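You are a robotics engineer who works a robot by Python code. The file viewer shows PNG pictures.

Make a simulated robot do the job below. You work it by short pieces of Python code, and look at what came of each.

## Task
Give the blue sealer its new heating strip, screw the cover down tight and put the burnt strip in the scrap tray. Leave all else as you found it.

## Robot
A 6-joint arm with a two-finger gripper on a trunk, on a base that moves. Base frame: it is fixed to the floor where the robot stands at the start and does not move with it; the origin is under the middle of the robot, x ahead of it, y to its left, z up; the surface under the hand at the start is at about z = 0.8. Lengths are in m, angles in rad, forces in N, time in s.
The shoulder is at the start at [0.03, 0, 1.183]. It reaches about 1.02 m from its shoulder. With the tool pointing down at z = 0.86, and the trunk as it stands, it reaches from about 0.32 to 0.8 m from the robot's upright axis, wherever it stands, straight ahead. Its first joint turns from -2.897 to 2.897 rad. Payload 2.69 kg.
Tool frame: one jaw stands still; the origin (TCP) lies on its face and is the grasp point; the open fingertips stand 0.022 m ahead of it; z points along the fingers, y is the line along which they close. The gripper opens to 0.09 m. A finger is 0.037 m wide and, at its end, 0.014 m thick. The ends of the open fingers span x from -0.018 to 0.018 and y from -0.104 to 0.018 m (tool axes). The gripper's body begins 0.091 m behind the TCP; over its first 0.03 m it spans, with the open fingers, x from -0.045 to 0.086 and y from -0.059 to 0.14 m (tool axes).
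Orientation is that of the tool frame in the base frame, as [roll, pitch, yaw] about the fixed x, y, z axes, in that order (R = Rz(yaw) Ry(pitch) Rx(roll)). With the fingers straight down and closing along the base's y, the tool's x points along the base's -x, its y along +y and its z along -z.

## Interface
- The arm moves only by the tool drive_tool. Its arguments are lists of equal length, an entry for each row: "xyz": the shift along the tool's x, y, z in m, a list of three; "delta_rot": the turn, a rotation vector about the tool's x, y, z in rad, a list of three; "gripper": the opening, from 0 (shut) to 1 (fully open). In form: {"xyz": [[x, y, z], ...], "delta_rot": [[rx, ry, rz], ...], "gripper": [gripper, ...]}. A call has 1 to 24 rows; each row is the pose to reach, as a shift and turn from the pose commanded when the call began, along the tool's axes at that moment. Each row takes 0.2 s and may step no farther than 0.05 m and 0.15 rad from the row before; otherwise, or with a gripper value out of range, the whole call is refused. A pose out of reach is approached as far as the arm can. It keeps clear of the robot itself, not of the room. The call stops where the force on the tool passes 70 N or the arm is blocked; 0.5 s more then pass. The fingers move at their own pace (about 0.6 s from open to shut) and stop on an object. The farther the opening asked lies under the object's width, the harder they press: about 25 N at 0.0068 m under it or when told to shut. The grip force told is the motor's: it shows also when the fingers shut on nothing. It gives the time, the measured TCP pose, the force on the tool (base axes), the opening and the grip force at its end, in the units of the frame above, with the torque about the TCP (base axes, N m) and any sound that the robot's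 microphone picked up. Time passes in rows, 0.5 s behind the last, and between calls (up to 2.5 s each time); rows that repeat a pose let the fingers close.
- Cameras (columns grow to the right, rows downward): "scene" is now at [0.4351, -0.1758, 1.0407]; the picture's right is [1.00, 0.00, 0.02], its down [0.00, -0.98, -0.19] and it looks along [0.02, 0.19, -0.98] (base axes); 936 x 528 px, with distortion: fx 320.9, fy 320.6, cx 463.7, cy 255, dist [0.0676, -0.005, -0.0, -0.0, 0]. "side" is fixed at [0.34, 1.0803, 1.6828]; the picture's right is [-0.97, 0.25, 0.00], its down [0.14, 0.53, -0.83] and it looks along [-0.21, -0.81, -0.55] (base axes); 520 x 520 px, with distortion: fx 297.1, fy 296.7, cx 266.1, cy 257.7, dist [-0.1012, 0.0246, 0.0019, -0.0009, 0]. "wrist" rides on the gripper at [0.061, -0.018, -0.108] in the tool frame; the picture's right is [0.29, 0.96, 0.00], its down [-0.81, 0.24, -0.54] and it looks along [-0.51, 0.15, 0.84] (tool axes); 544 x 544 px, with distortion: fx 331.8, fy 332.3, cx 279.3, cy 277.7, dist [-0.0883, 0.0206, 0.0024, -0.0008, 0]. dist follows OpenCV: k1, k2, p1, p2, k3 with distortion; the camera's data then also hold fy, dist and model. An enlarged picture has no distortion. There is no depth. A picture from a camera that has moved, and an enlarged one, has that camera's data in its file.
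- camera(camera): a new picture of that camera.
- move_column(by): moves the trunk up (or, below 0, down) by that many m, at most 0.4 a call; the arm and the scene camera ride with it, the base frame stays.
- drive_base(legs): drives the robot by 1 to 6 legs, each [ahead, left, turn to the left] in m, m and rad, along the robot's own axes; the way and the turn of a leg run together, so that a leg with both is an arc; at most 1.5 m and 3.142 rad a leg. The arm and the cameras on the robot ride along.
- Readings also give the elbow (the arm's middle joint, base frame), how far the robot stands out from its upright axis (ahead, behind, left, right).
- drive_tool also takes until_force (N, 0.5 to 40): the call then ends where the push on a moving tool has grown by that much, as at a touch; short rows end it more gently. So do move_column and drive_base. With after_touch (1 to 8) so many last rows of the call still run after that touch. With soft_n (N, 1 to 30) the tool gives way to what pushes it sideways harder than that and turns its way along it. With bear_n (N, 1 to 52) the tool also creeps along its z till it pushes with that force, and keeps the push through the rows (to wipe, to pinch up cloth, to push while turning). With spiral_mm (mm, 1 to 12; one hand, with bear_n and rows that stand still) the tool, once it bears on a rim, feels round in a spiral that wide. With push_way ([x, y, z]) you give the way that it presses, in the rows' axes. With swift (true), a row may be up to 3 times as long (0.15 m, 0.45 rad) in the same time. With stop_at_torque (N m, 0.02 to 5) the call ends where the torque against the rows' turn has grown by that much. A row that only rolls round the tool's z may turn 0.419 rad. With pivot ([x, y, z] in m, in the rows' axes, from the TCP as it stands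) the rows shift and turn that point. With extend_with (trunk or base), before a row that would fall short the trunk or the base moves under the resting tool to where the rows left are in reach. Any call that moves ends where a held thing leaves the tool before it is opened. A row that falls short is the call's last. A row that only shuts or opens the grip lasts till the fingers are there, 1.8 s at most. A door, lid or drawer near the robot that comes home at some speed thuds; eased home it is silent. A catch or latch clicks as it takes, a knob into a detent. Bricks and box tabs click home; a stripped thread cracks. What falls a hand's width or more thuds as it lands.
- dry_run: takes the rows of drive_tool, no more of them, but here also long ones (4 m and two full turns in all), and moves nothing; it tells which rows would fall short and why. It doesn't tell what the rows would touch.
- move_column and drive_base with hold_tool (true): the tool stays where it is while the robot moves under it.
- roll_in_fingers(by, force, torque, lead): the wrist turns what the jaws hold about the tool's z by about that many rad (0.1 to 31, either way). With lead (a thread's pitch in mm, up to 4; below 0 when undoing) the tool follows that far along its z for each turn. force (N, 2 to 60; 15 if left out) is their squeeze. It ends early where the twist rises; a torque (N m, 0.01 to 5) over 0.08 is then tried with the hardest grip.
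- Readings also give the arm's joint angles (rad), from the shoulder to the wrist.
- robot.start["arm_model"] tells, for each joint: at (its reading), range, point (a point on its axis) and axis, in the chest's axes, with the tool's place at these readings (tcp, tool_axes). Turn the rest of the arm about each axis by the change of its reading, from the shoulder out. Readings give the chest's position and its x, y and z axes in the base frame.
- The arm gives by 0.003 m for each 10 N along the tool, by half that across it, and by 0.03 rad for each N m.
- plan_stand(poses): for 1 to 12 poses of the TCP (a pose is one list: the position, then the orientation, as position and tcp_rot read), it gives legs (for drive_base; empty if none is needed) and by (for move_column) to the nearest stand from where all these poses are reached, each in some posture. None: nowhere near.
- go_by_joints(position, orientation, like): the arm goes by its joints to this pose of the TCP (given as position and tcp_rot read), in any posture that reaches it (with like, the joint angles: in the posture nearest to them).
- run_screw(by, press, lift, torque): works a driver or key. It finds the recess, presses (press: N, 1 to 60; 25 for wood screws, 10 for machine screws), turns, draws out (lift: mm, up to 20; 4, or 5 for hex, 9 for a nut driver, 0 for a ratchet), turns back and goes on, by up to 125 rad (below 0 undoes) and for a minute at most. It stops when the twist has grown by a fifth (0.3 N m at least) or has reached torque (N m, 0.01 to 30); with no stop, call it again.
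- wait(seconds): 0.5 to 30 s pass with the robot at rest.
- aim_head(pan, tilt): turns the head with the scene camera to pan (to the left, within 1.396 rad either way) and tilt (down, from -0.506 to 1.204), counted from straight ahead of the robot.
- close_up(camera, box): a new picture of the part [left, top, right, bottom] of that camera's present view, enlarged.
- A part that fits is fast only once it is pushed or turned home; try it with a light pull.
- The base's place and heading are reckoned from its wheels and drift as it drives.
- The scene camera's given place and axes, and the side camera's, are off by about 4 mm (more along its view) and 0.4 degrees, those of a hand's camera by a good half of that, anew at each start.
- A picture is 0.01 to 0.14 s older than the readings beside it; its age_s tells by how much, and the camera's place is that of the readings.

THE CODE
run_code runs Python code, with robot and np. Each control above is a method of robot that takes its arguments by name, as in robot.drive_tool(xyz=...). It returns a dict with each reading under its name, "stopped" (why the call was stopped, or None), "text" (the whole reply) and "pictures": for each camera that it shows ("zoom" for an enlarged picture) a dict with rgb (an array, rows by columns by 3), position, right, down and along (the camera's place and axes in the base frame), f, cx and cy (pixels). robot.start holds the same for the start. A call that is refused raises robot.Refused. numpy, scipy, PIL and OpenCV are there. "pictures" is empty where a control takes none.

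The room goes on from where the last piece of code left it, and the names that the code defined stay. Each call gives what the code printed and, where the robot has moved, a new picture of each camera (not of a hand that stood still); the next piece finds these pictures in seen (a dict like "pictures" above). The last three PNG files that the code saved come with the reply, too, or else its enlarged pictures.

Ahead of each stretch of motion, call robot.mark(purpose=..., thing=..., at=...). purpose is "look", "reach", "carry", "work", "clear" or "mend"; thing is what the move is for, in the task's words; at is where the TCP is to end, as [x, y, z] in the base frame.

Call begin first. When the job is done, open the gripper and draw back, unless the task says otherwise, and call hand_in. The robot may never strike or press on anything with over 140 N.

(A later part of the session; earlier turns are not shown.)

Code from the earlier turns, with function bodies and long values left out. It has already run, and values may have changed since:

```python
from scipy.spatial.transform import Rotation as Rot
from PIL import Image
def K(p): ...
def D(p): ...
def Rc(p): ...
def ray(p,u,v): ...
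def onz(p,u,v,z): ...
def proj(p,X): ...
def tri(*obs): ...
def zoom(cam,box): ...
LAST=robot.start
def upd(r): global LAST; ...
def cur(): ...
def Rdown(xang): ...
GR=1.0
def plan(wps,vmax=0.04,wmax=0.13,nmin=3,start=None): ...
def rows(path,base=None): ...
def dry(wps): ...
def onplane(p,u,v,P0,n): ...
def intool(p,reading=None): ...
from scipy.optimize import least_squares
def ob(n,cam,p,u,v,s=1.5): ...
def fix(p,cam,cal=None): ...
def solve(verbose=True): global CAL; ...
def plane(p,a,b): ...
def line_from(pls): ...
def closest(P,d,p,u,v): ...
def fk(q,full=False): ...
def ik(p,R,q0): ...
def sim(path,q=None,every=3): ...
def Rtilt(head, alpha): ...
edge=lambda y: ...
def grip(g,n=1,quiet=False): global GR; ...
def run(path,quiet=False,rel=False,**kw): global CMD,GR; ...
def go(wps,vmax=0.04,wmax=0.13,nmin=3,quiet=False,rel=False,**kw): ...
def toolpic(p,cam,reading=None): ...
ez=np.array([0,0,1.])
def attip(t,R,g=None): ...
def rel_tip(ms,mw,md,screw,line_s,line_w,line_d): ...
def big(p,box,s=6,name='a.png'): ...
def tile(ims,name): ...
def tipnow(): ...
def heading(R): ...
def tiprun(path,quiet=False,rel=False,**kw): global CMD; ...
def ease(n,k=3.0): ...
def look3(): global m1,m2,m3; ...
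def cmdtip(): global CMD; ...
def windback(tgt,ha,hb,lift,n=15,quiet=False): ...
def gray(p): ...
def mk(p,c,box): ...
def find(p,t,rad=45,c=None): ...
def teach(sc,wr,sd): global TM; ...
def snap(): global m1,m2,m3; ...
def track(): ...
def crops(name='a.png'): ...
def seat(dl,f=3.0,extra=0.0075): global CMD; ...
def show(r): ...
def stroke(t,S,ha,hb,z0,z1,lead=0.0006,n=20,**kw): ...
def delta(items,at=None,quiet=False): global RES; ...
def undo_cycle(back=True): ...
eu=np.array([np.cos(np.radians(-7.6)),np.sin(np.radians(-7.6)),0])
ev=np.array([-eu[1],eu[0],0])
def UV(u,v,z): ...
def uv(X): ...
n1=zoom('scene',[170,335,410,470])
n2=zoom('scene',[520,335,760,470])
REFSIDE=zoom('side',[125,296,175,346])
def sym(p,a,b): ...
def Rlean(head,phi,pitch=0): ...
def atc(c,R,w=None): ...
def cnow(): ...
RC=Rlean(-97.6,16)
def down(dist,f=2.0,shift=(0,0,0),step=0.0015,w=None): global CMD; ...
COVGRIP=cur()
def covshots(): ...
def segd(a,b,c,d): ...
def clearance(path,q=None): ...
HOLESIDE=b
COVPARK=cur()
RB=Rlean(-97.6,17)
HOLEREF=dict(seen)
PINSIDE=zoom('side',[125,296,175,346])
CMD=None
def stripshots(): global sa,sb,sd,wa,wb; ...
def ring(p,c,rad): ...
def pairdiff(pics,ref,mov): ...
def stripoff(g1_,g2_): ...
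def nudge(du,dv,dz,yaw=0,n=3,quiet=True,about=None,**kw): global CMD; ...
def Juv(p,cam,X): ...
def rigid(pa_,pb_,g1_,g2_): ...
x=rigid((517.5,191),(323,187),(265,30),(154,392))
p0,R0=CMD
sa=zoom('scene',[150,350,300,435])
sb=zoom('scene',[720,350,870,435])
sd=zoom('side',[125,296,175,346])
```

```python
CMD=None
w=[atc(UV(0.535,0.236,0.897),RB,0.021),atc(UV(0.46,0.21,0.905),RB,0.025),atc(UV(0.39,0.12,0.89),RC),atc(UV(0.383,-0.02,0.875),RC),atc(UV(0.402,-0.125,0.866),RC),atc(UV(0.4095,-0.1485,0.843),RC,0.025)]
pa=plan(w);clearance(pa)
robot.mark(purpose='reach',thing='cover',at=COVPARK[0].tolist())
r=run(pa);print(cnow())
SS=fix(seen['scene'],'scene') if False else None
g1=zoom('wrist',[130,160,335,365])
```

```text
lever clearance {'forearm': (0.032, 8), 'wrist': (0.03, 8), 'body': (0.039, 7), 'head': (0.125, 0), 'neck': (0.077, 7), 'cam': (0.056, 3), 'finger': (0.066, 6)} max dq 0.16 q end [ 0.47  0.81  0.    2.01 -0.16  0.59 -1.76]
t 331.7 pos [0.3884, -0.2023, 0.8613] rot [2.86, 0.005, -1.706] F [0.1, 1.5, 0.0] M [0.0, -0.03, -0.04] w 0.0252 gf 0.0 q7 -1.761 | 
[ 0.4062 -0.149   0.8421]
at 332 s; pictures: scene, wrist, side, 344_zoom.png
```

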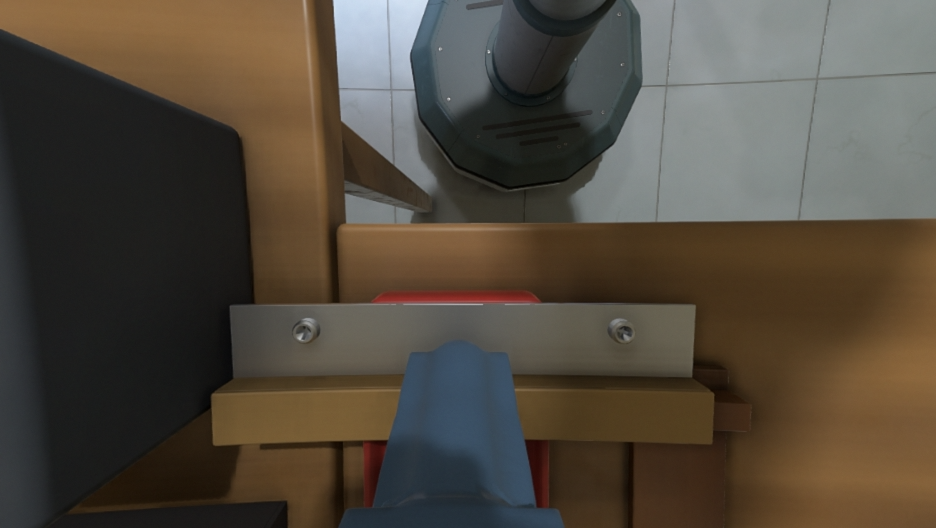

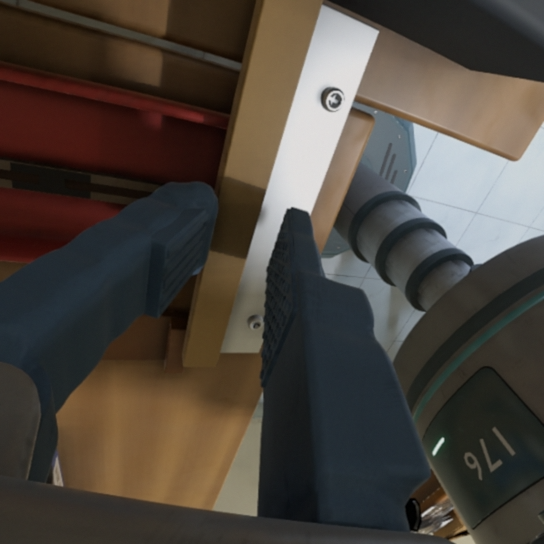

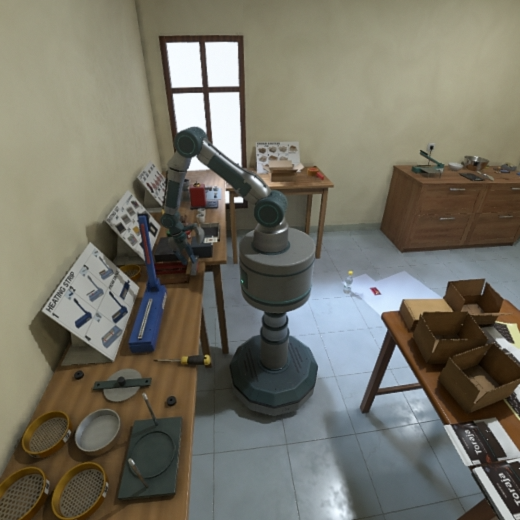

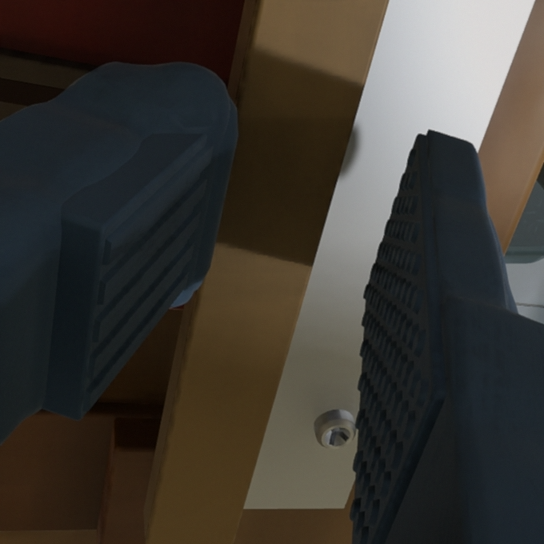

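```python
SS=fix(seen['scene'],'scene');W=fix(seen['wrist'],'wrist')
print(uv(tri((SS,230,305),(W,379,29))[0]),uv(onz(SS,233,378,.8245)),uv(onz(SS,693,378,.8245)),uv(onz(SS,211,394,.835)),uv(onz(SS,714,394,.835)))
r=go([atc(UV(0.4095,-0.1488,0.838),RC),atc(UV(0.4098,-0.1488,0.831),RC)],vmax=0.005,rel=True,quiet=True);print(cnow())
r=down(0.0091,f=1.8,shift=eu*(0.4112-cnow()[0]),w=0.0225);print(cnow())
g1=zoom('wrist',[130,160,335,365])
```

```text
[ 0.3867 -0.2362  0.8252] [ 0.4152 -0.238   0.8245] [ 0.4156 -0.059   0.8245] [ 0.4158 -0.2381  0.835 ] [ 0.4161 -0.0593  0.835 ]
[ 0.4134 -0.1491  0.8306]
t 335.1 pos [0.3921, -0.2019, 0.8439] rot [2.861, -0.003, -1.703] F [-0.7, 1.3, 1.6] M [-0.01, -0.01, 0.03] w 0.0224 gf 0.0 q7 -1.737 | stopped in row 4: the force on the tool changed by as much as was asked; the commanded pose now lies on the ro
[ 0.4098 -0.1483  0.8247]
at 335 s; pictures: scene, wrist, side, 348_zoom.png
```

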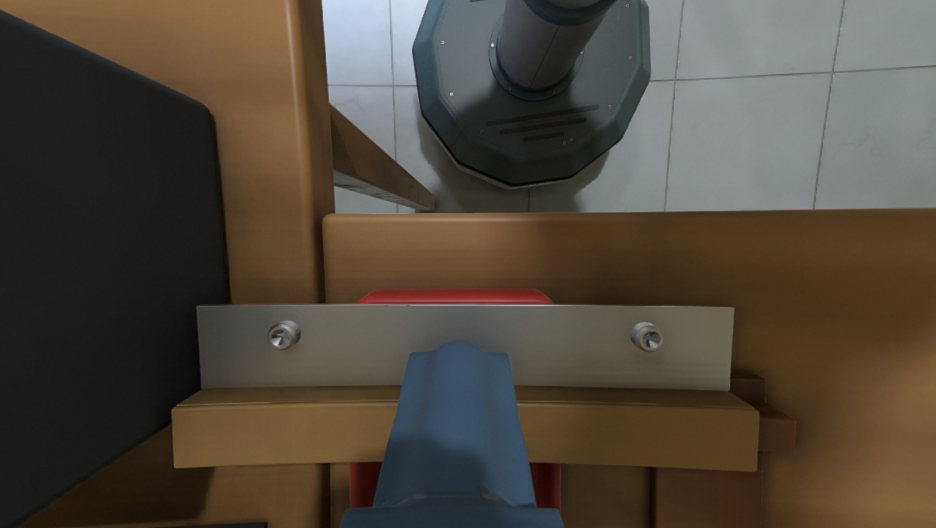

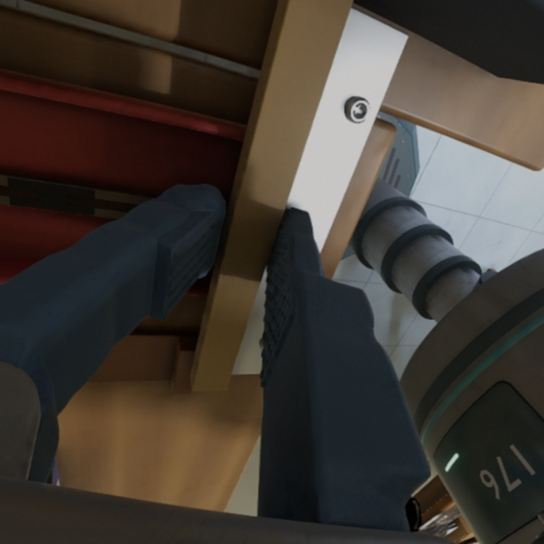

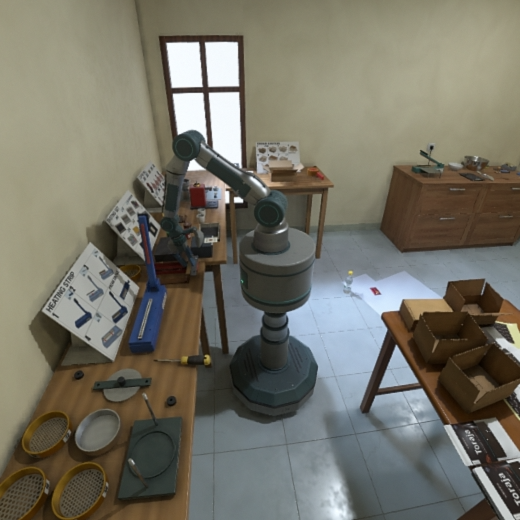

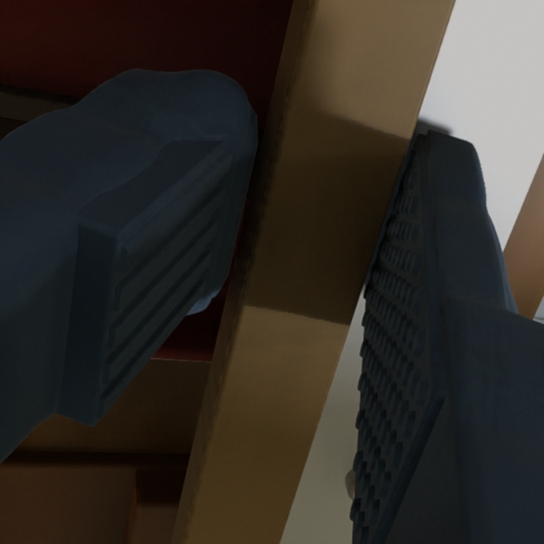

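```python
r=nudge(0.0015,0,0.0015,n=2)
r=grip(0.013/.09)
robot.mark(purpose='carry',thing='cover with its screws onto the sealer',at=COVGRIP[0].tolist())
p0,R0=CMD
r=run([(p0+ev*0.1*z+[0,0,z],R0,GR) for z in (.002,.006,.012,.018,.022)]);print(cnow())
g1=zoom('wrist',[130,160,335,365])
```

```text
C [ 0.4113 -0.1492  0.8276] rot [2.861, -0.003, -1.703] F [0.7, -0.6, 0.2]
t 336.7 pos [0.3934, -0.2028, 0.8468] rot [2.866, -0.003, -1.705] F [0.5, -0.7, 1.3] M [-0.01, 0.04, 0.02] w 0.018 gf 17.0 q7 -1.738 | 
  > mean force: [0.2, -0.19, 0.11]
t 338.1 pos [0.3954, -0.2018, 0.8689] rot [2.866, -0.001, -1.705] F [1.1, 0.4, -0.8] M [0.0, -0.04, 0.02] w 0.018 gf 17.1 q7 -1.749 | 
[ 0.4132 -0.1477  0.8497]
at 338 s; pictures: scene, wrist, side, 353_zoom.png
```

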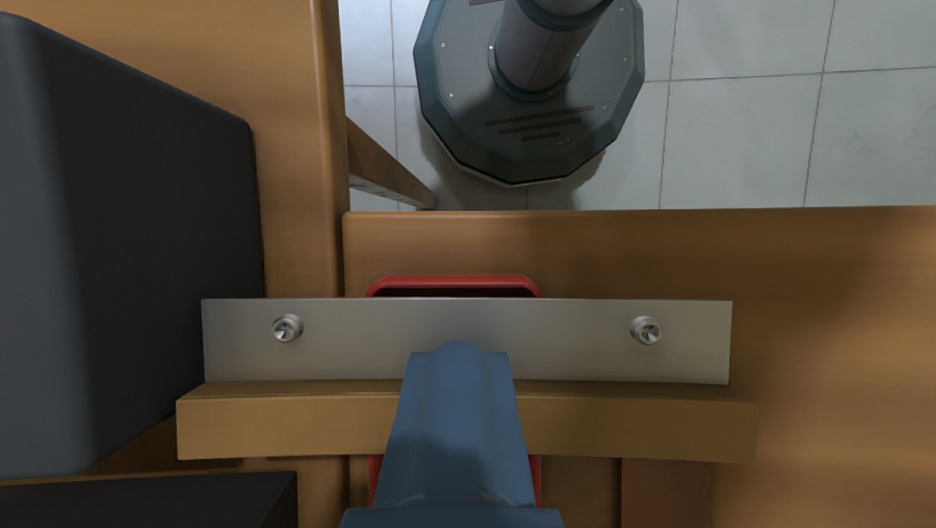

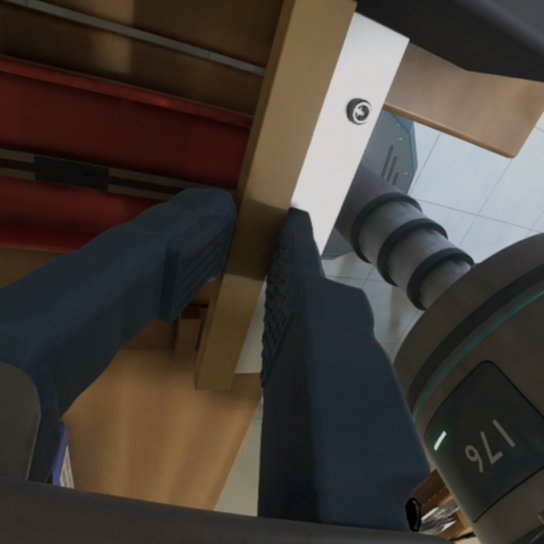

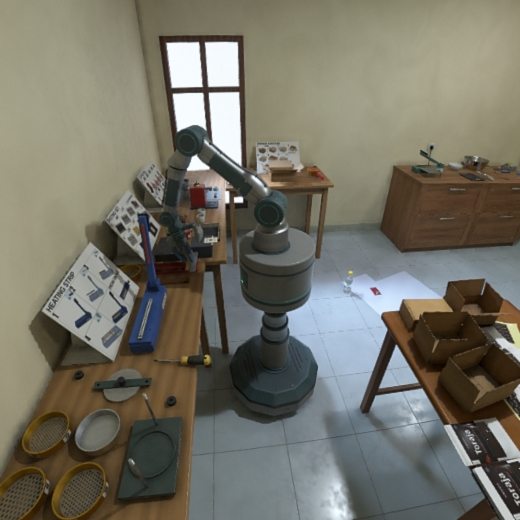

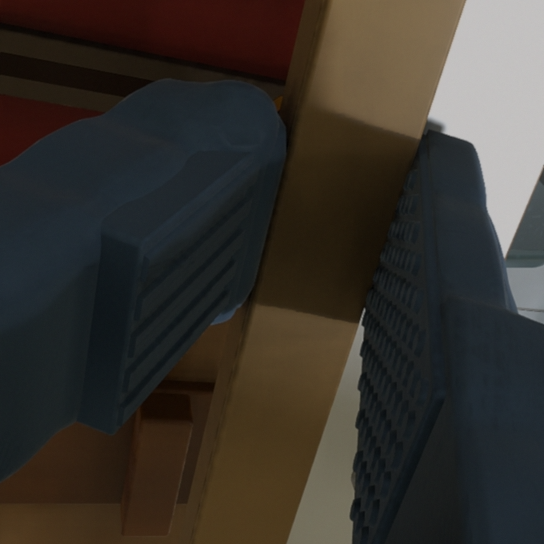

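```python
CMD=None
w=[atc(UV(0.402,-0.12,0.868),RC),atc(UV(0.383,-0.02,0.876),RC),atc(UV(0.392,0.12,0.89),RC),atc(UV(0.46,0.22,0.907),RC),atc(UV(0.536,0.254,0.90),RC),atc(UV(0.5405,0.2545,0.879),RC)]
pa=plan(w,vmax=0.03);clearance(pa)
r=run(pa);print(cnow())
def covshots():
    global sa,sb,wa,wb,sd
    sa=zoom('scene',[115,285,385,437]);sb=zoom('scene',[555,285,825,437]);wa=zoom('wrist',[270,0,430,160]);wb=zoom('wrist',[160,320,260,420]);sd=zoom('side',[125,296,175,346])
    Image.fromarray(sa['rgb']).save('a.png');Image.fromarray(sb['rgb']).save('b.png');tile([Image.fromarray(wa['rgb']),Image.fromarray(sd['rgb'])],'c.png')
covshots()
```

```text
lever clearance {'forearm': (0.032, 5), 'wrist': (0.03, 5), 'body': (0.038, 7), 'head': (0.134, 18), 'neck': (0.076, 6), 'cam': (0.057, 10), 'finger': (0.065, 7)} max dq 0.13 q end [-0.27  0.96  0.    1.45  0.13  0.98 -1.25]
t 343.0 pos [0.5725, 0.1826, 0.8979] rot [2.861, -0.002, -1.699] F [1.2, 0.4, -0.6] M [0.01, 0.01, -0.03] w 0.018 gf 15.4 q7 -1.253 | 
[0.5378 0.2566 0.8787]
at 343 s; pictures: scene, wrist, side, a.png, b.png, c.png
```

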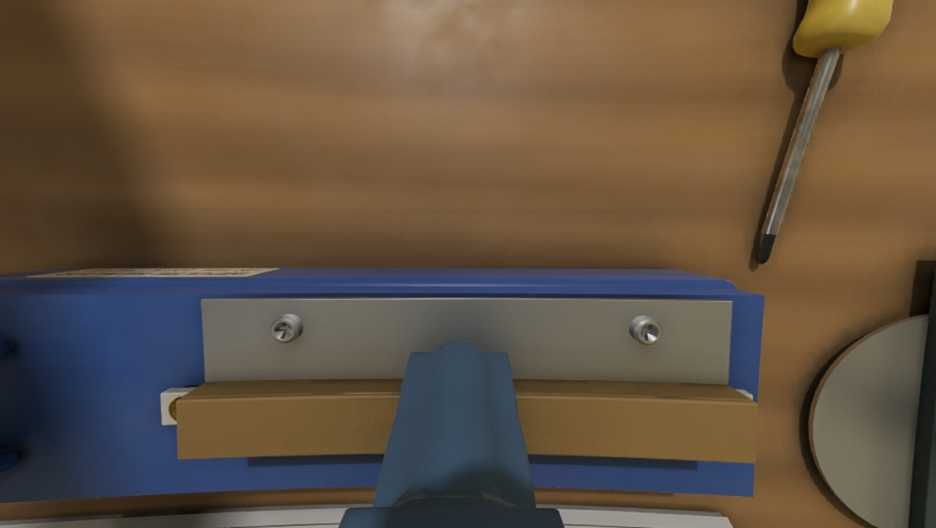

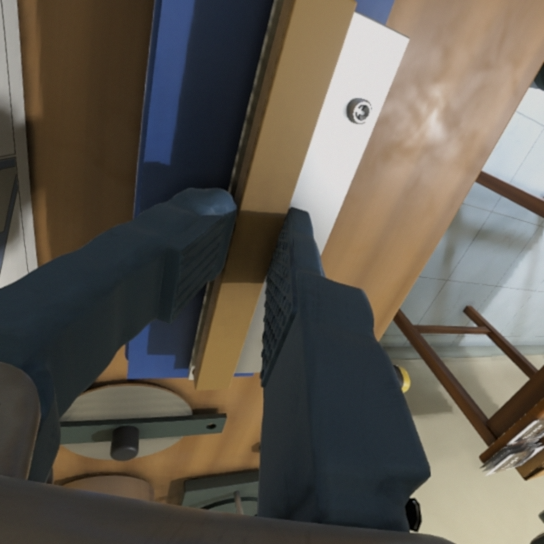

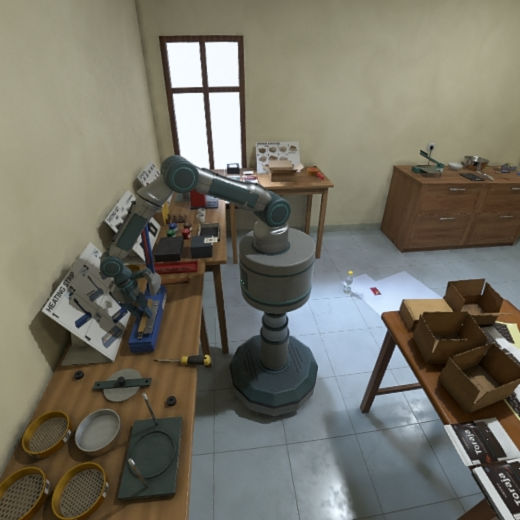

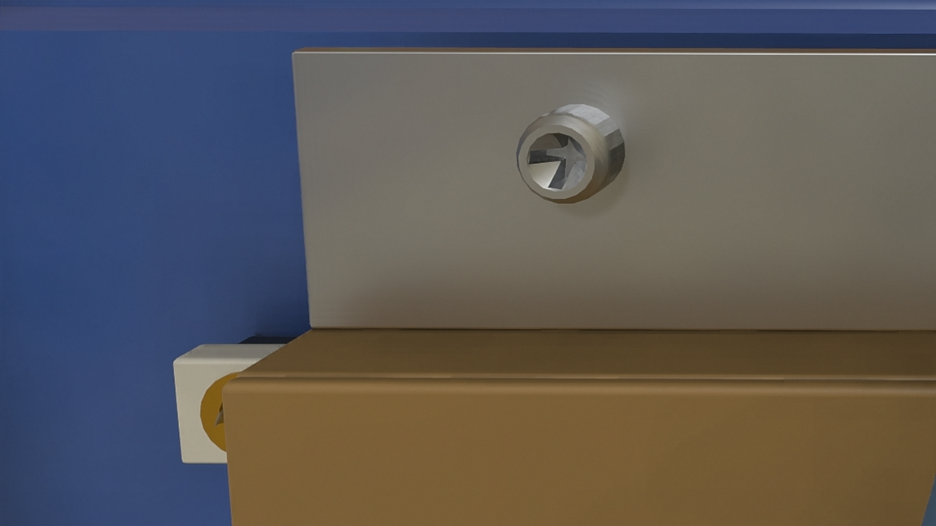

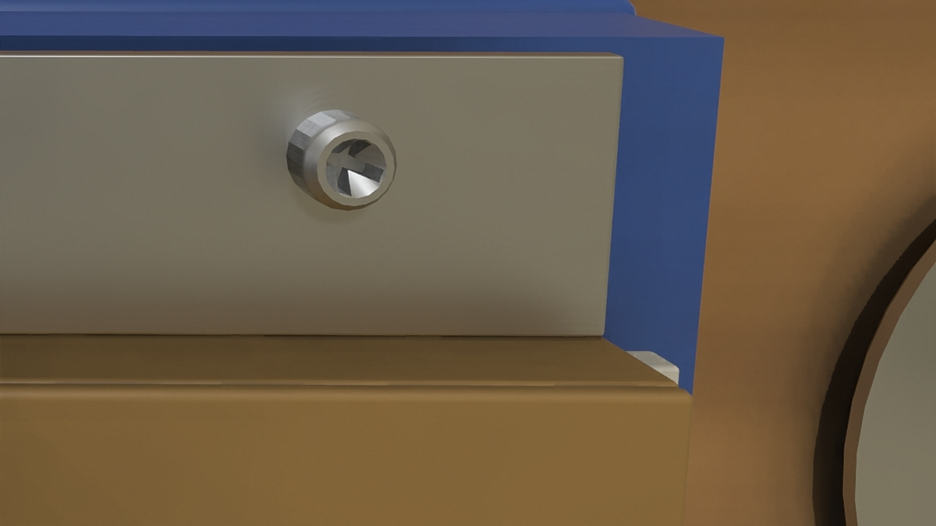

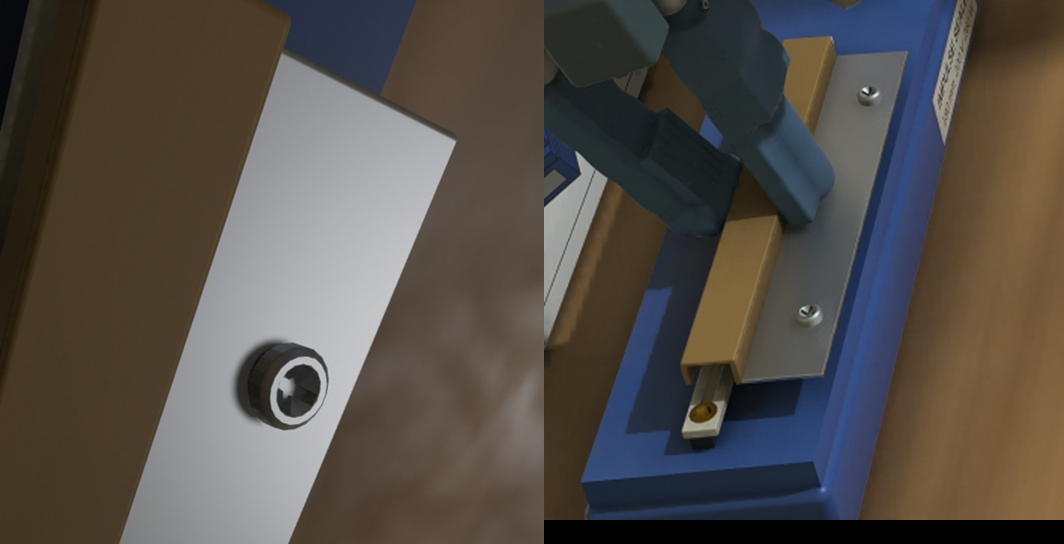

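```python
# model in the sealer's own axes (u,v,z), from the pictures of the cover in its first place
ZD,ZF=0.8607,0.8622
def model(dz):
    A,B=fix(n1,'scene'),fix(n2,'scene');A['position']=A['position']+[0,0,dz];B['position']=B['position']+[0,0,dz]
    return {k:uv(onz(p,u,v,z)) for k,(p,u,v,z) in dict(f1=(A,276,58,ZF),f2=(B,631,56,ZF),fi1=(A,318,288,ZF),fi2=(B,592,289,ZF),c2=(B,892,29,ZD),edge=(A,20,31,ZD),h1=(A,550.5,146.5,ZF),h2=(B,353,146,ZF),e1=(A,186,421,.8708),e2=(B,725.5,422.5,.8708),b1=(A,177,321,ZD),b2=(B,738,322,ZD),rt1=(A,256,364,.8728),rt2=(B,651,365,.8728)).items()}
dz0=least_squares(lambda d:np.linalg.norm(model(d[0])['e1']-model(d[0])['e2'])-0.196,[0.],x_scale=1e-3).x[0];MD=model(dz0);print(dz0)
for k,v in MD.items(): print(k,v)
# deck holes from the bare-deck picture
HS=fix(HOLEREF['scene'],'scene');g=gray(HOLEREF['scene'])
def blob(g,c,r):
    u,v=c;w=g[v-r:v+r+1,u-r:u+r+1];bg=np.median(np.r_[w[0],w[-1]]);m=np.clip((bg-w)/(0.3*bg),0,1);m[m<.3]=0;yy,xx=np.mgrid[v-r:v+r+1,u-r:u+r+1];return np.array([(m*xx).sum(),(m*yy).sum()])/m.sum()
hh=[uv(onz(HS,*blob(g,c,13),ZD)) for c in((342,397),(664,400))];cc=uv(onz(HS,827.5,370.5,ZD));print('holes',hh,'corner',cc,hh[1]-cc,MD['h2']-MD['c2'],hh[1]-hh[0],MD['h2']-MD['h1'])
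gs=gray(PINSIDE);HSIDE=[blob(gs,(324,125),11),blob(gs,(263,346),12)];print(HSIDE)
tile([big(REFSIDE,(340,55,380,95),7),big(REFSIDE,(258,378,298,418),7),big(sd,(340,35,380,75),7),big(sd,(258,355,298,395),7)],'a.png')
tile([big(sd,(305,75,345,115),8),big(sd,(245,295,285,335),8),big(PINSIDE,(305,105,345,145),8),big(PINSIDE,(245,326,285,366),8)],'b.png')
```

```text
0.0002710806451745125
f1 [0.5158 0.1663 0.8622]
f2 [0.5151 0.3419 0.8622]
fi1 [0.5439 0.1664 0.8622]
fi2 [0.5435 0.3421 0.8622]
c2 [0.5128 0.3699 0.8607]
edge [0.5135 0.1386 0.8607]
h1 [0.5262 0.194  0.8622]
h2 [0.5258 0.314  0.8622]
e1 [0.5533 0.1564 0.8708]
e2 [0.5529 0.3524 0.8708]
b1 [0.5495 0.1488 0.8607]
b2 [0.549  0.3602 0.8607]
rt1 [0.5444 0.1666 0.8728]
rt2 [0.544  0.3418 0.8728]
holes [array([0.5269, 0.1934, 0.8607]), array([0.5265, 0.3132, 0.8607])] corner [0.5138 0.3695 0.8607] [ 0.0127 -0.0563  0.    ] [ 0.013  -0.0559  0.0015] [-0.0004  0.1198  0.    ] [-0.0004  0.12    0.    ]
[array([323.6178, 125.1281]), array([263.3244, 346.5093])]
at 343 s; pictures: a.png, b.png
```

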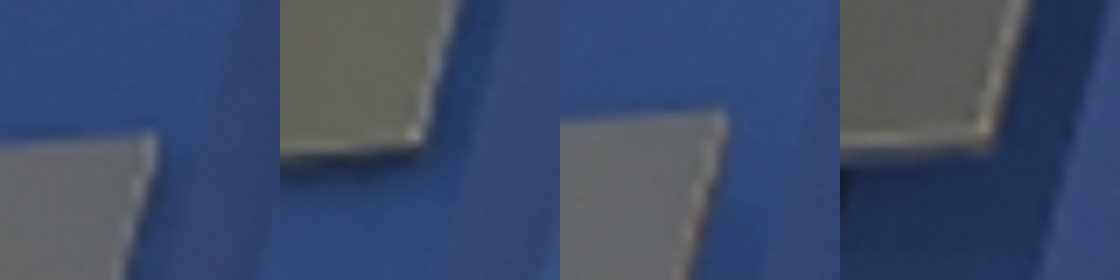

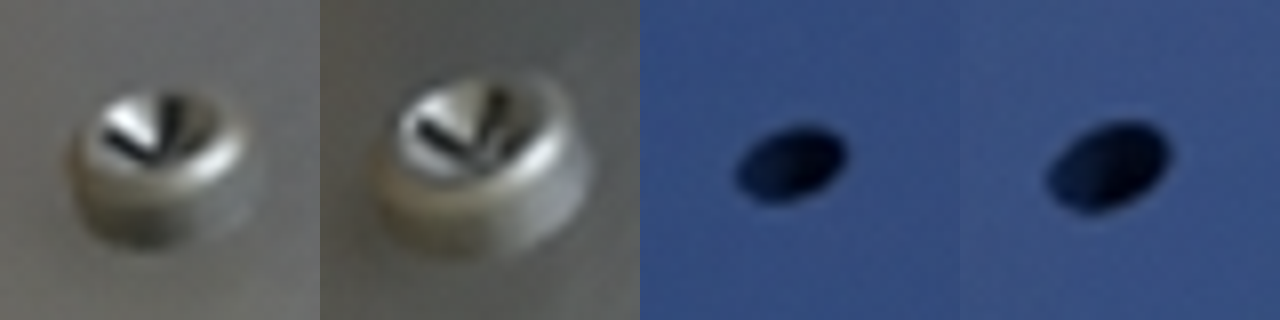

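```python
B3=np.stack([eu,ev,ez],1)
CC=(MD['h1']+MD['h2'])/2
SIDEREF={'f1':(361.4,74.1),'f2':(277.2,397.9)}
COVPIX=dict(f1=(0,292,53),fi1=(0,311,328),s1=(0,556.5,161),f2=(1,623,57),fi2=(1,604,337),s2=(1,356.5,168),rt1=(0,223,386),rt2=(1,692,397))
def covfit(deck,side,cov=None):
    cov=COVPIX if cov is None else cov
    Ss=[fix(sa,'scene'),fix(sb,'scene')];Sd=fix(sd,'side');Wa=fix(wa,'wrist')
    off={k:np.array(SIDEREF[k])-proj(Sd,B3@MD[k])[0] for k in SIDEREF}
    for i in(0,1): off['s%d'%(i+1)]=HSIDE[i]-proj(Sd,B3@np.r_[MD['h%d'%(i+1)][:2],ZD])[0]
    def pts(x):
        R=Rot.from_rotvec(x[9:12]).as_matrix();P={k:MD[k] for k in('f1','f2','fi1','fi2','rt1','rt2','h1','h2')}
        for i in(0,1):
            b=MD['h%d'%(i+1)]+np.r_[x[12+2*i:14+2*i],0];P['s%d'%(i+1)]=b+[0,0,x[16]];P['t%d'%(i+1)]=b+[0,0,-.008]
        return {k:CC+R@(v-CC)+x[6:9] for k,v in P.items()}
    def f(x):
        P=pts(x);cams=[];out=[]
        for q in Ss:
            q=dict(q);q['position']=q['position']+x[:3];q['right'],q['down'],q['along']=(Rot.from_rotvec(x[3:6]).as_matrix()@Rc(q)).T;cams.append(q)
        for k,(i,u,v) in cov.items(): out+=list((proj(cams[i],B3@P[k])[0]-(u,v))/(3 if k[0]=='r' else 1.2))
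        for k,(i,u,v) in deck.items():
            if k=='edge':
                X=uv(onz(cams[i],u,v,ZD));out.append((X[0]-np.interp(X[1],[MD['edge'][1],MD['c2'][1]],[MD['edge'][0],MD['c2'][0]]))/0.00015)
            else: out+=list((proj(cams[i],B3@MD[k])[0]-(u,v))/(3 if k[0]=='b' else 1.2))
        for k,p in side.items(): out+=list((proj(Sd,B3@P[k])[0]+off[k]-p)/0.5)
        w=dict(Wa);w['position']=w['position']+x[17:20]
        for k,p in dict(f1=(457,141),fi1=(283,52),s1=(296,390.5)).items(): out+=list((proj(w,B3@P[k])[0]-p)/2.5)
        return np.r_[out,x[3:6]/0.005,x[12:16]/0.0006,(x[16]-.004)/.0005,x[17:20]/.003]
    x0=np.zeros(20);x0[8]=.01;x0[16]=.004;s=least_squares(f,x0,x_scale=1e-3);P=pts(s.x)
    print('cover shift',s.x[6:9],'rot(u,v,z)',s.x[9:12],'screws in holes',s.x[12:17],'maxres',np.abs(s.fun).max().round(1),'cam',s.x[:6])
    t=[P['t%d'%i]-np.r_[MD['h%d'%i][:2],ZD] for i in(1,2)];print('tips',t);return t,s.x
t,x=covfit(dict(c2=(1,724,38),edge=(0,20,31),b1=(0,255,336)),dict(f1=(362.6,51.1),f2=(278.6,374.1),s1=(324.8,91.1),s2=(264.3,311.1)))
```

```text
cover shift [-0.0042  0.003   0.0155] rot(u,v,z) [ 0.002  -0.024   0.0008] screws in holes [-0.0008  0.0005 -0.0008  0.0002  0.0041] maxres 6.4 cam [-0.0015  0.0014 -0.0004 -0.0035 -0.0083 -0.0013]
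tips [array([-0.0048,  0.0035,  0.0089]), array([-0.0049,  0.0032,  0.0091])]
at 343 s; pictures: none, as the robot has not moved
```

```python
r=nudge(0.0040,-0.0028,-0.0030,n=3)
covshots()
tile([big(sd,(340,38,380,78),7),big(sd,(252,358,292,398),7),big(sd,(300,75,340,115),7),big(sd,(238,295,278,335),7)],'c.png')
```

```text
C [0.5407 0.2531 0.8763] rot [2.859, -0.002, -1.699] F [-0.8, 0.6, -1.3]
at 344 s; pictures: scene, wrist, side, a.png, b.png, c.png
```

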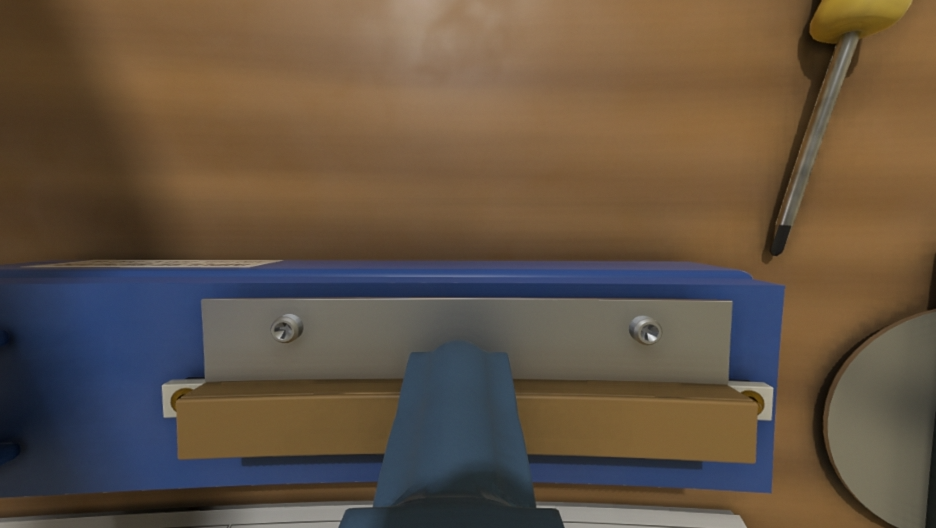

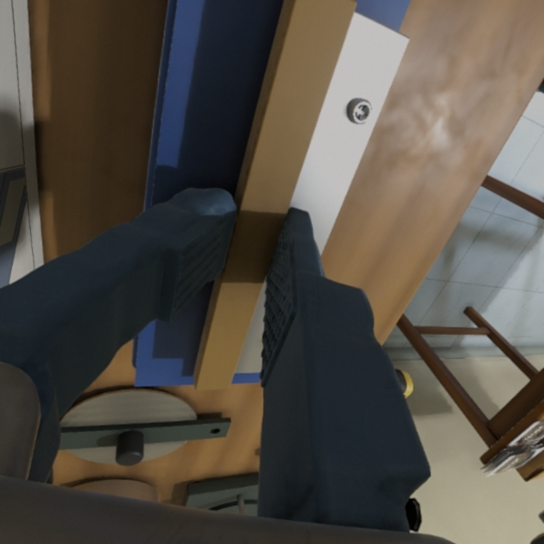

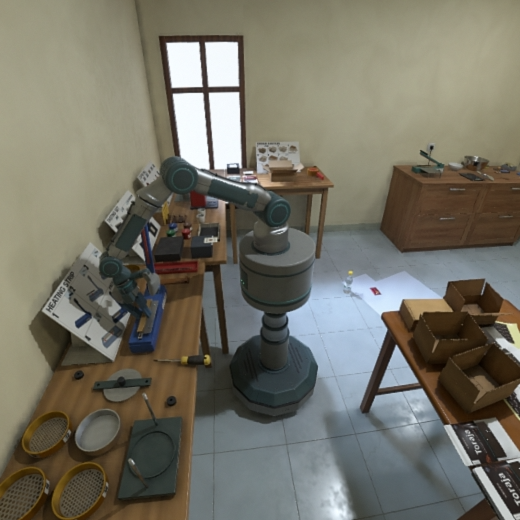

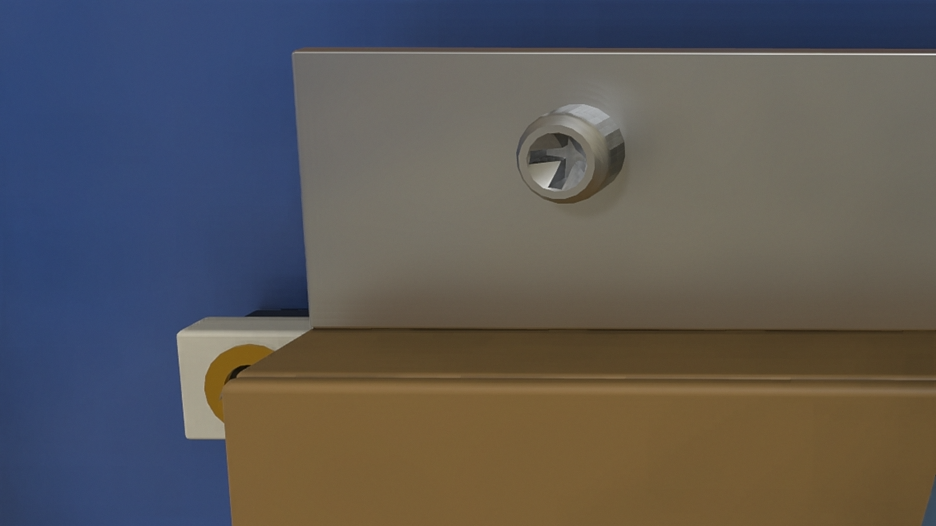

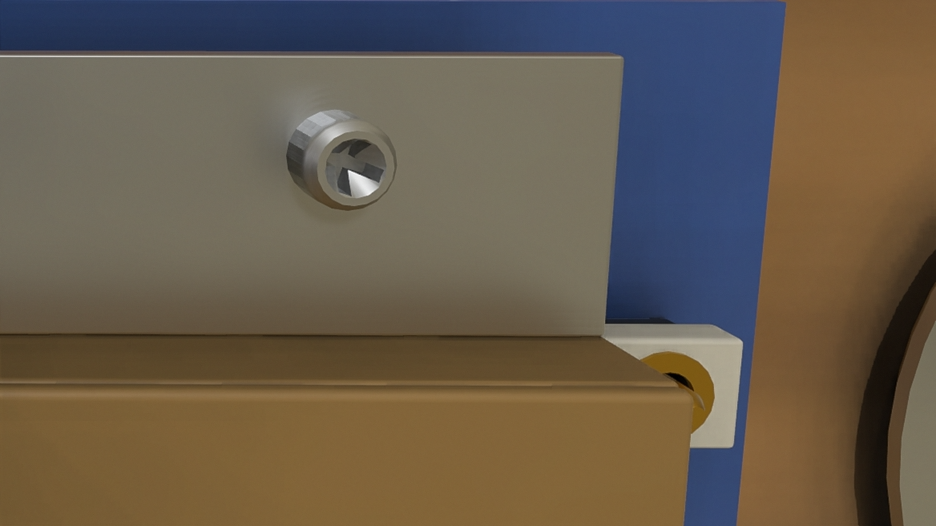

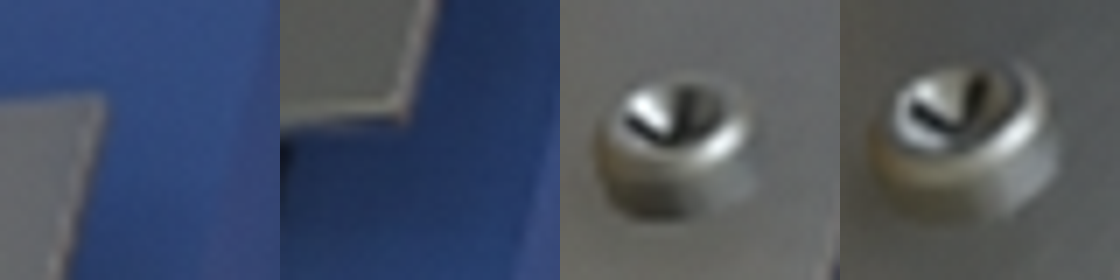

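```python
import inspect
_ls=least_squares
def least_squares(*a,**k):
    global LS
    LS=_ls(*a,**k);return LS
t,x=covfit(dict(c2=(1,785,3),b1=(0,260,310),b2=(1,662,318)),dict(f1=(354.1,51.5),f2=(269.4,372.9),s1=(316.2,91.2),s2=(254.9,309.9)))
print(LS.fun.round(1))
TD={k:(i,mk((sa,sb)[i],c,box)) for k,(i,c,box) in dict(b1=(0,(260,310),(-95,-20,30,45)),b2=(1,(662,318),(-40,-20,95,40))).items()}
SIDEPIX=dict(f1=(354.1,51.5),f2=(269.4,372.9),s1=(316.2,91.2),s2=(254.9,309.9))
TS={k:mk(sd,SIDEPIX[k],(-16,-12,16,18)) for k in('s1','s2')}
```

```text
cover shift [ 0.0004 -0.0007  0.0126] rot(u,v,z) [ 0.0032 -0.0238  0.001 ] screws in holes [-0.0008  0.0005 -0.0008  0.0002  0.0042] maxres 6.5 cam [-0.0016  0.0008 -0.0001 -0.0021 -0.0088 -0.0015]
tips [array([-0.0002, -0.0002,  0.0059]), array([-0.0003, -0.0005,  0.0063])]
[ 0.3 -0.8 -0.9 -0.4  0.9  1.3 -0.5 -0.6  0.6  0.3 -0.6 -0.4 -0.4  0.1
  0.2  0.1 -0.3  0.3  0.2 -0.1  1.   0.2  1.4 -0.7 -0.  -0.7 -0.8  0.7
 -0.9  1.   1.5  2.9 -6.5 -1.4  6.  -1.3 -0.4 -1.8 -0.3 -1.3  0.8 -1.3
  0.3  0.4  1.4 -0.8  2.9]
at 344 s; pictures: none, as the robot has not moved
```

```python
_proj=proj
def least_squares(f,x0,**k):
    global LS
    LS=_ls(f,x0,**k) if len(x0)!=20 else _ls(f,_ls(f,x0,**k).x,loss='cauchy',f_scale=2,**k);return LS
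def covtrack():
    covshots();deck={}
    for k,(i,T_) in TD.items():
        c,s=find((sa,sb)[i],T_,70);deck[k]=(i,*c);print(k,c.round(1),s)
    side={}
    for i in'12':
        c,s=find(sd,TS['s'+i],30);d=c-SIDEPIX['s'+i];side['s'+i]=c;side['f'+i]=np.array(SIDEPIX['f'+i])+d;print('s'+i,c.round(1),s)
    return covfit(deck,side)
t,x=covfit(dict(c2=(1,785,3),b1=(0,260,310),b2=(1,662,318)),SIDEPIX)
r=nudge(0.0002,0.0003,-0.004,n=3)
t,x=covtrack()
```

```text
cover shift [ 0.0005 -0.0007  0.0125] rot(u,v,z) [ 0.0033 -0.0176  0.0016] screws in holes [-0.001   0.0003 -0.0008  0.      0.0043] maxres 13.6 cam [-0.0014  0.0003 -0.0002  0.0005 -0.0077 -0.0004]
tips [array([-0.0003, -0.0004,  0.0058]), array([-0.0003, -0.0006,  0.0062])]
C [0.5417 0.2538 0.8736] rot [2.861, -0.003, -1.699] F [-0.9, -1.2, 1.8]
b1 [225.9 316.5] 0.93
b2 [677.9 327.1] 0.96
s1 [316.5  98.5] 0.98
s2 [255.2 318.3] 0.98
cover shift [0.0007 0.0005 0.0095] rot(u,v,z) [ 0.0021 -0.0156  0.002 ] screws in holes [-0.001   0.0002 -0.0008  0.      0.0042] maxres 13.9 cam [-0.0009  0.0001 -0.0001  0.002  -0.0044  0.0009]
tips [array([-0.    ,  0.0008,  0.0029]), array([-0.0001,  0.0006,  0.0031])]
at 345 s; pictures: scene, wrist, side, a.png, b.png, c.png
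```

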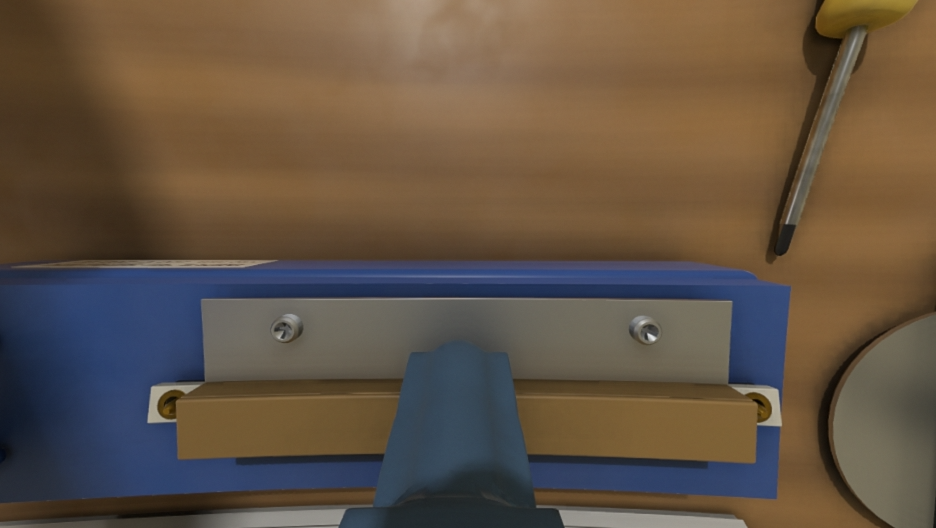

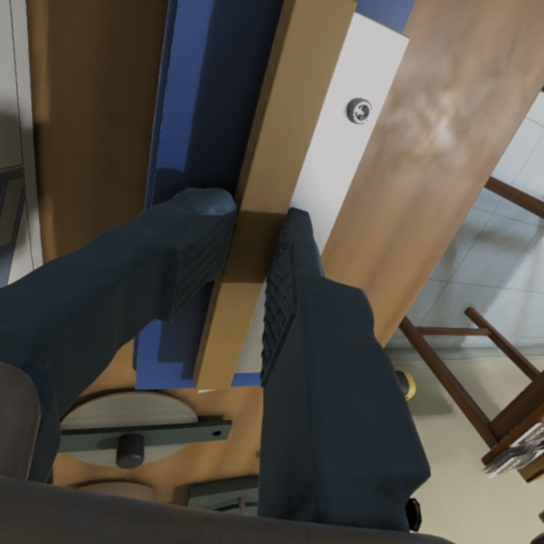

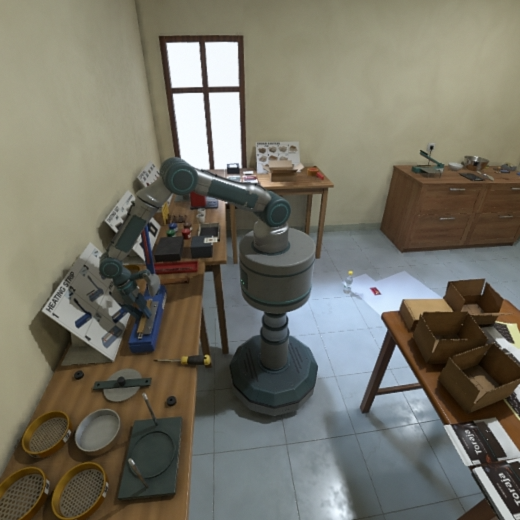

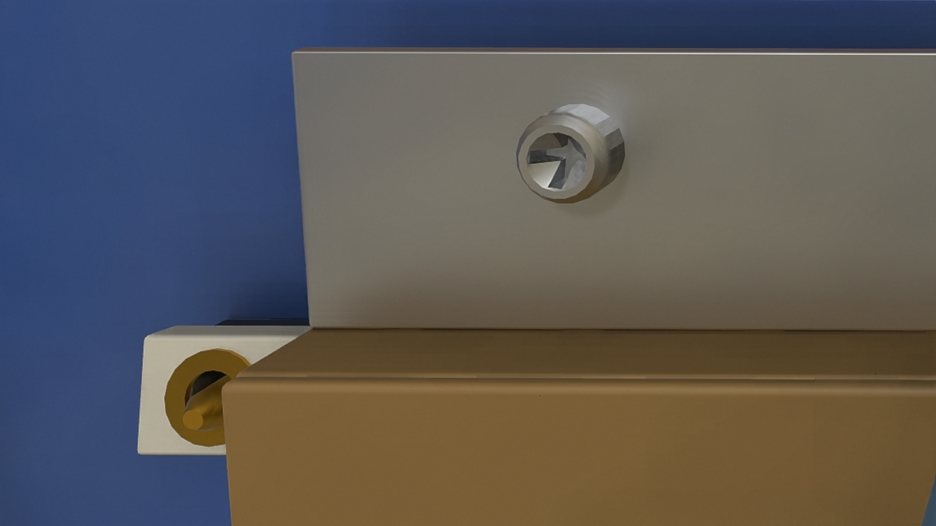

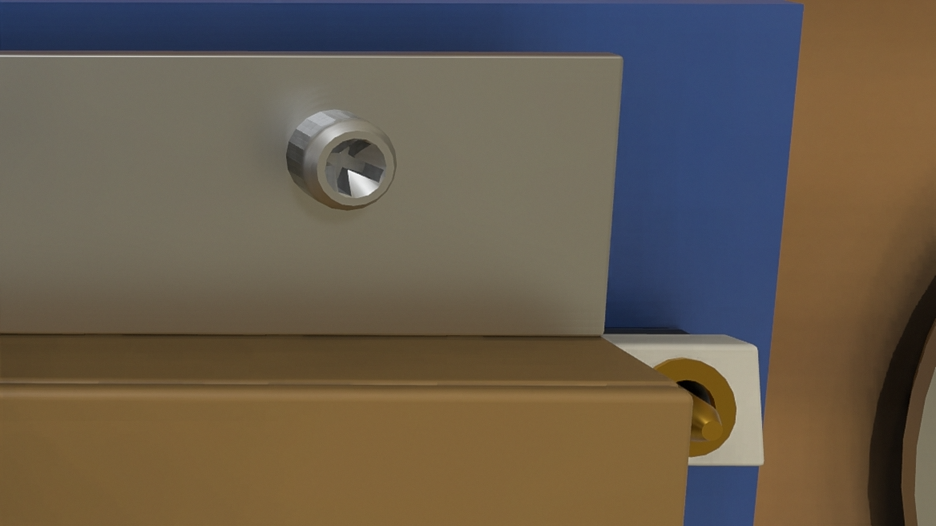

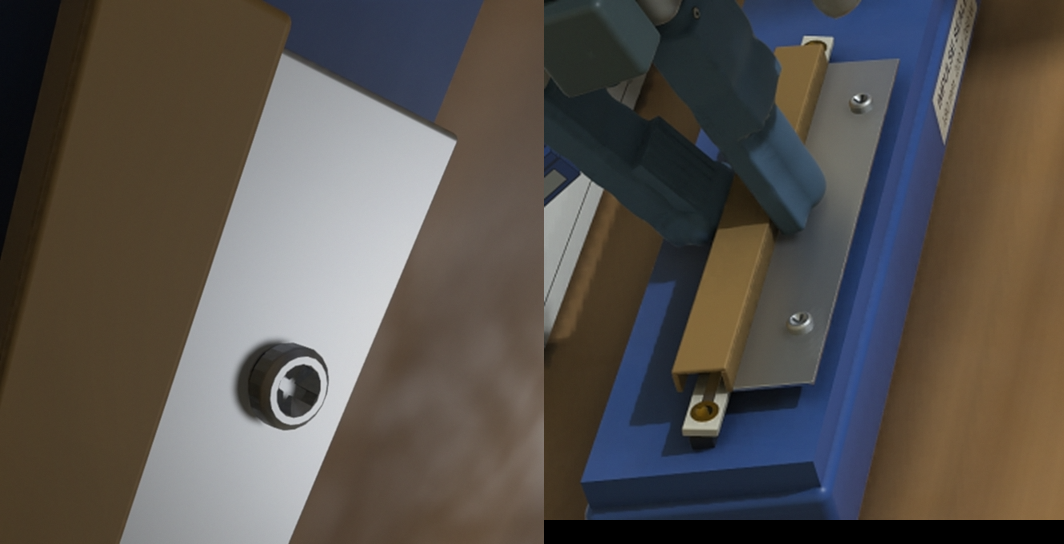

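```python
robot.mark(purpose='mend',thing='cover, wall caught on the strip edge',at=LAST['position'])
r=nudge(-0.0012,-0.0005,0.0006,n=2)
t,x=covtrack()
def ends():
    tile([Image.fromarray(sa['rgb']).crop((100,0,700,526)),Image.fromarray(sb['rgb']).crop((250,0,850,526))],'a.png')
    import os
    for f in('b.png','c.png'):
        if os.path.exists(f): os.remove(f)
ends()
```

```text
C [0.5413 0.2547 0.8716] rot [2.861, -0.002, -1.699] F [-0.4, -0.5, -0.8]
b1 [218.7 336.1] 0.99
b2 [684.4 346.3] 0.94
s1 [320.   99.6] 0.96
s2 [259.  319.2] 0.97
cover shift [-0.0005  0.0005  0.0086] rot(u,v,z) [ 0.0026 -0.0094  0.0018] screws in holes [-0.001   0.0002 -0.0008 -0.      0.0043] maxres 14.4 cam [-0.0006 -0.0001  0.0002  0.0026  0.      0.0007]
tips [array([-0.0014,  0.0007,  0.002 ]), array([-0.0014,  0.0005,  0.0023])]
at 345 s; pictures: scene, wrist, side, a.png
```

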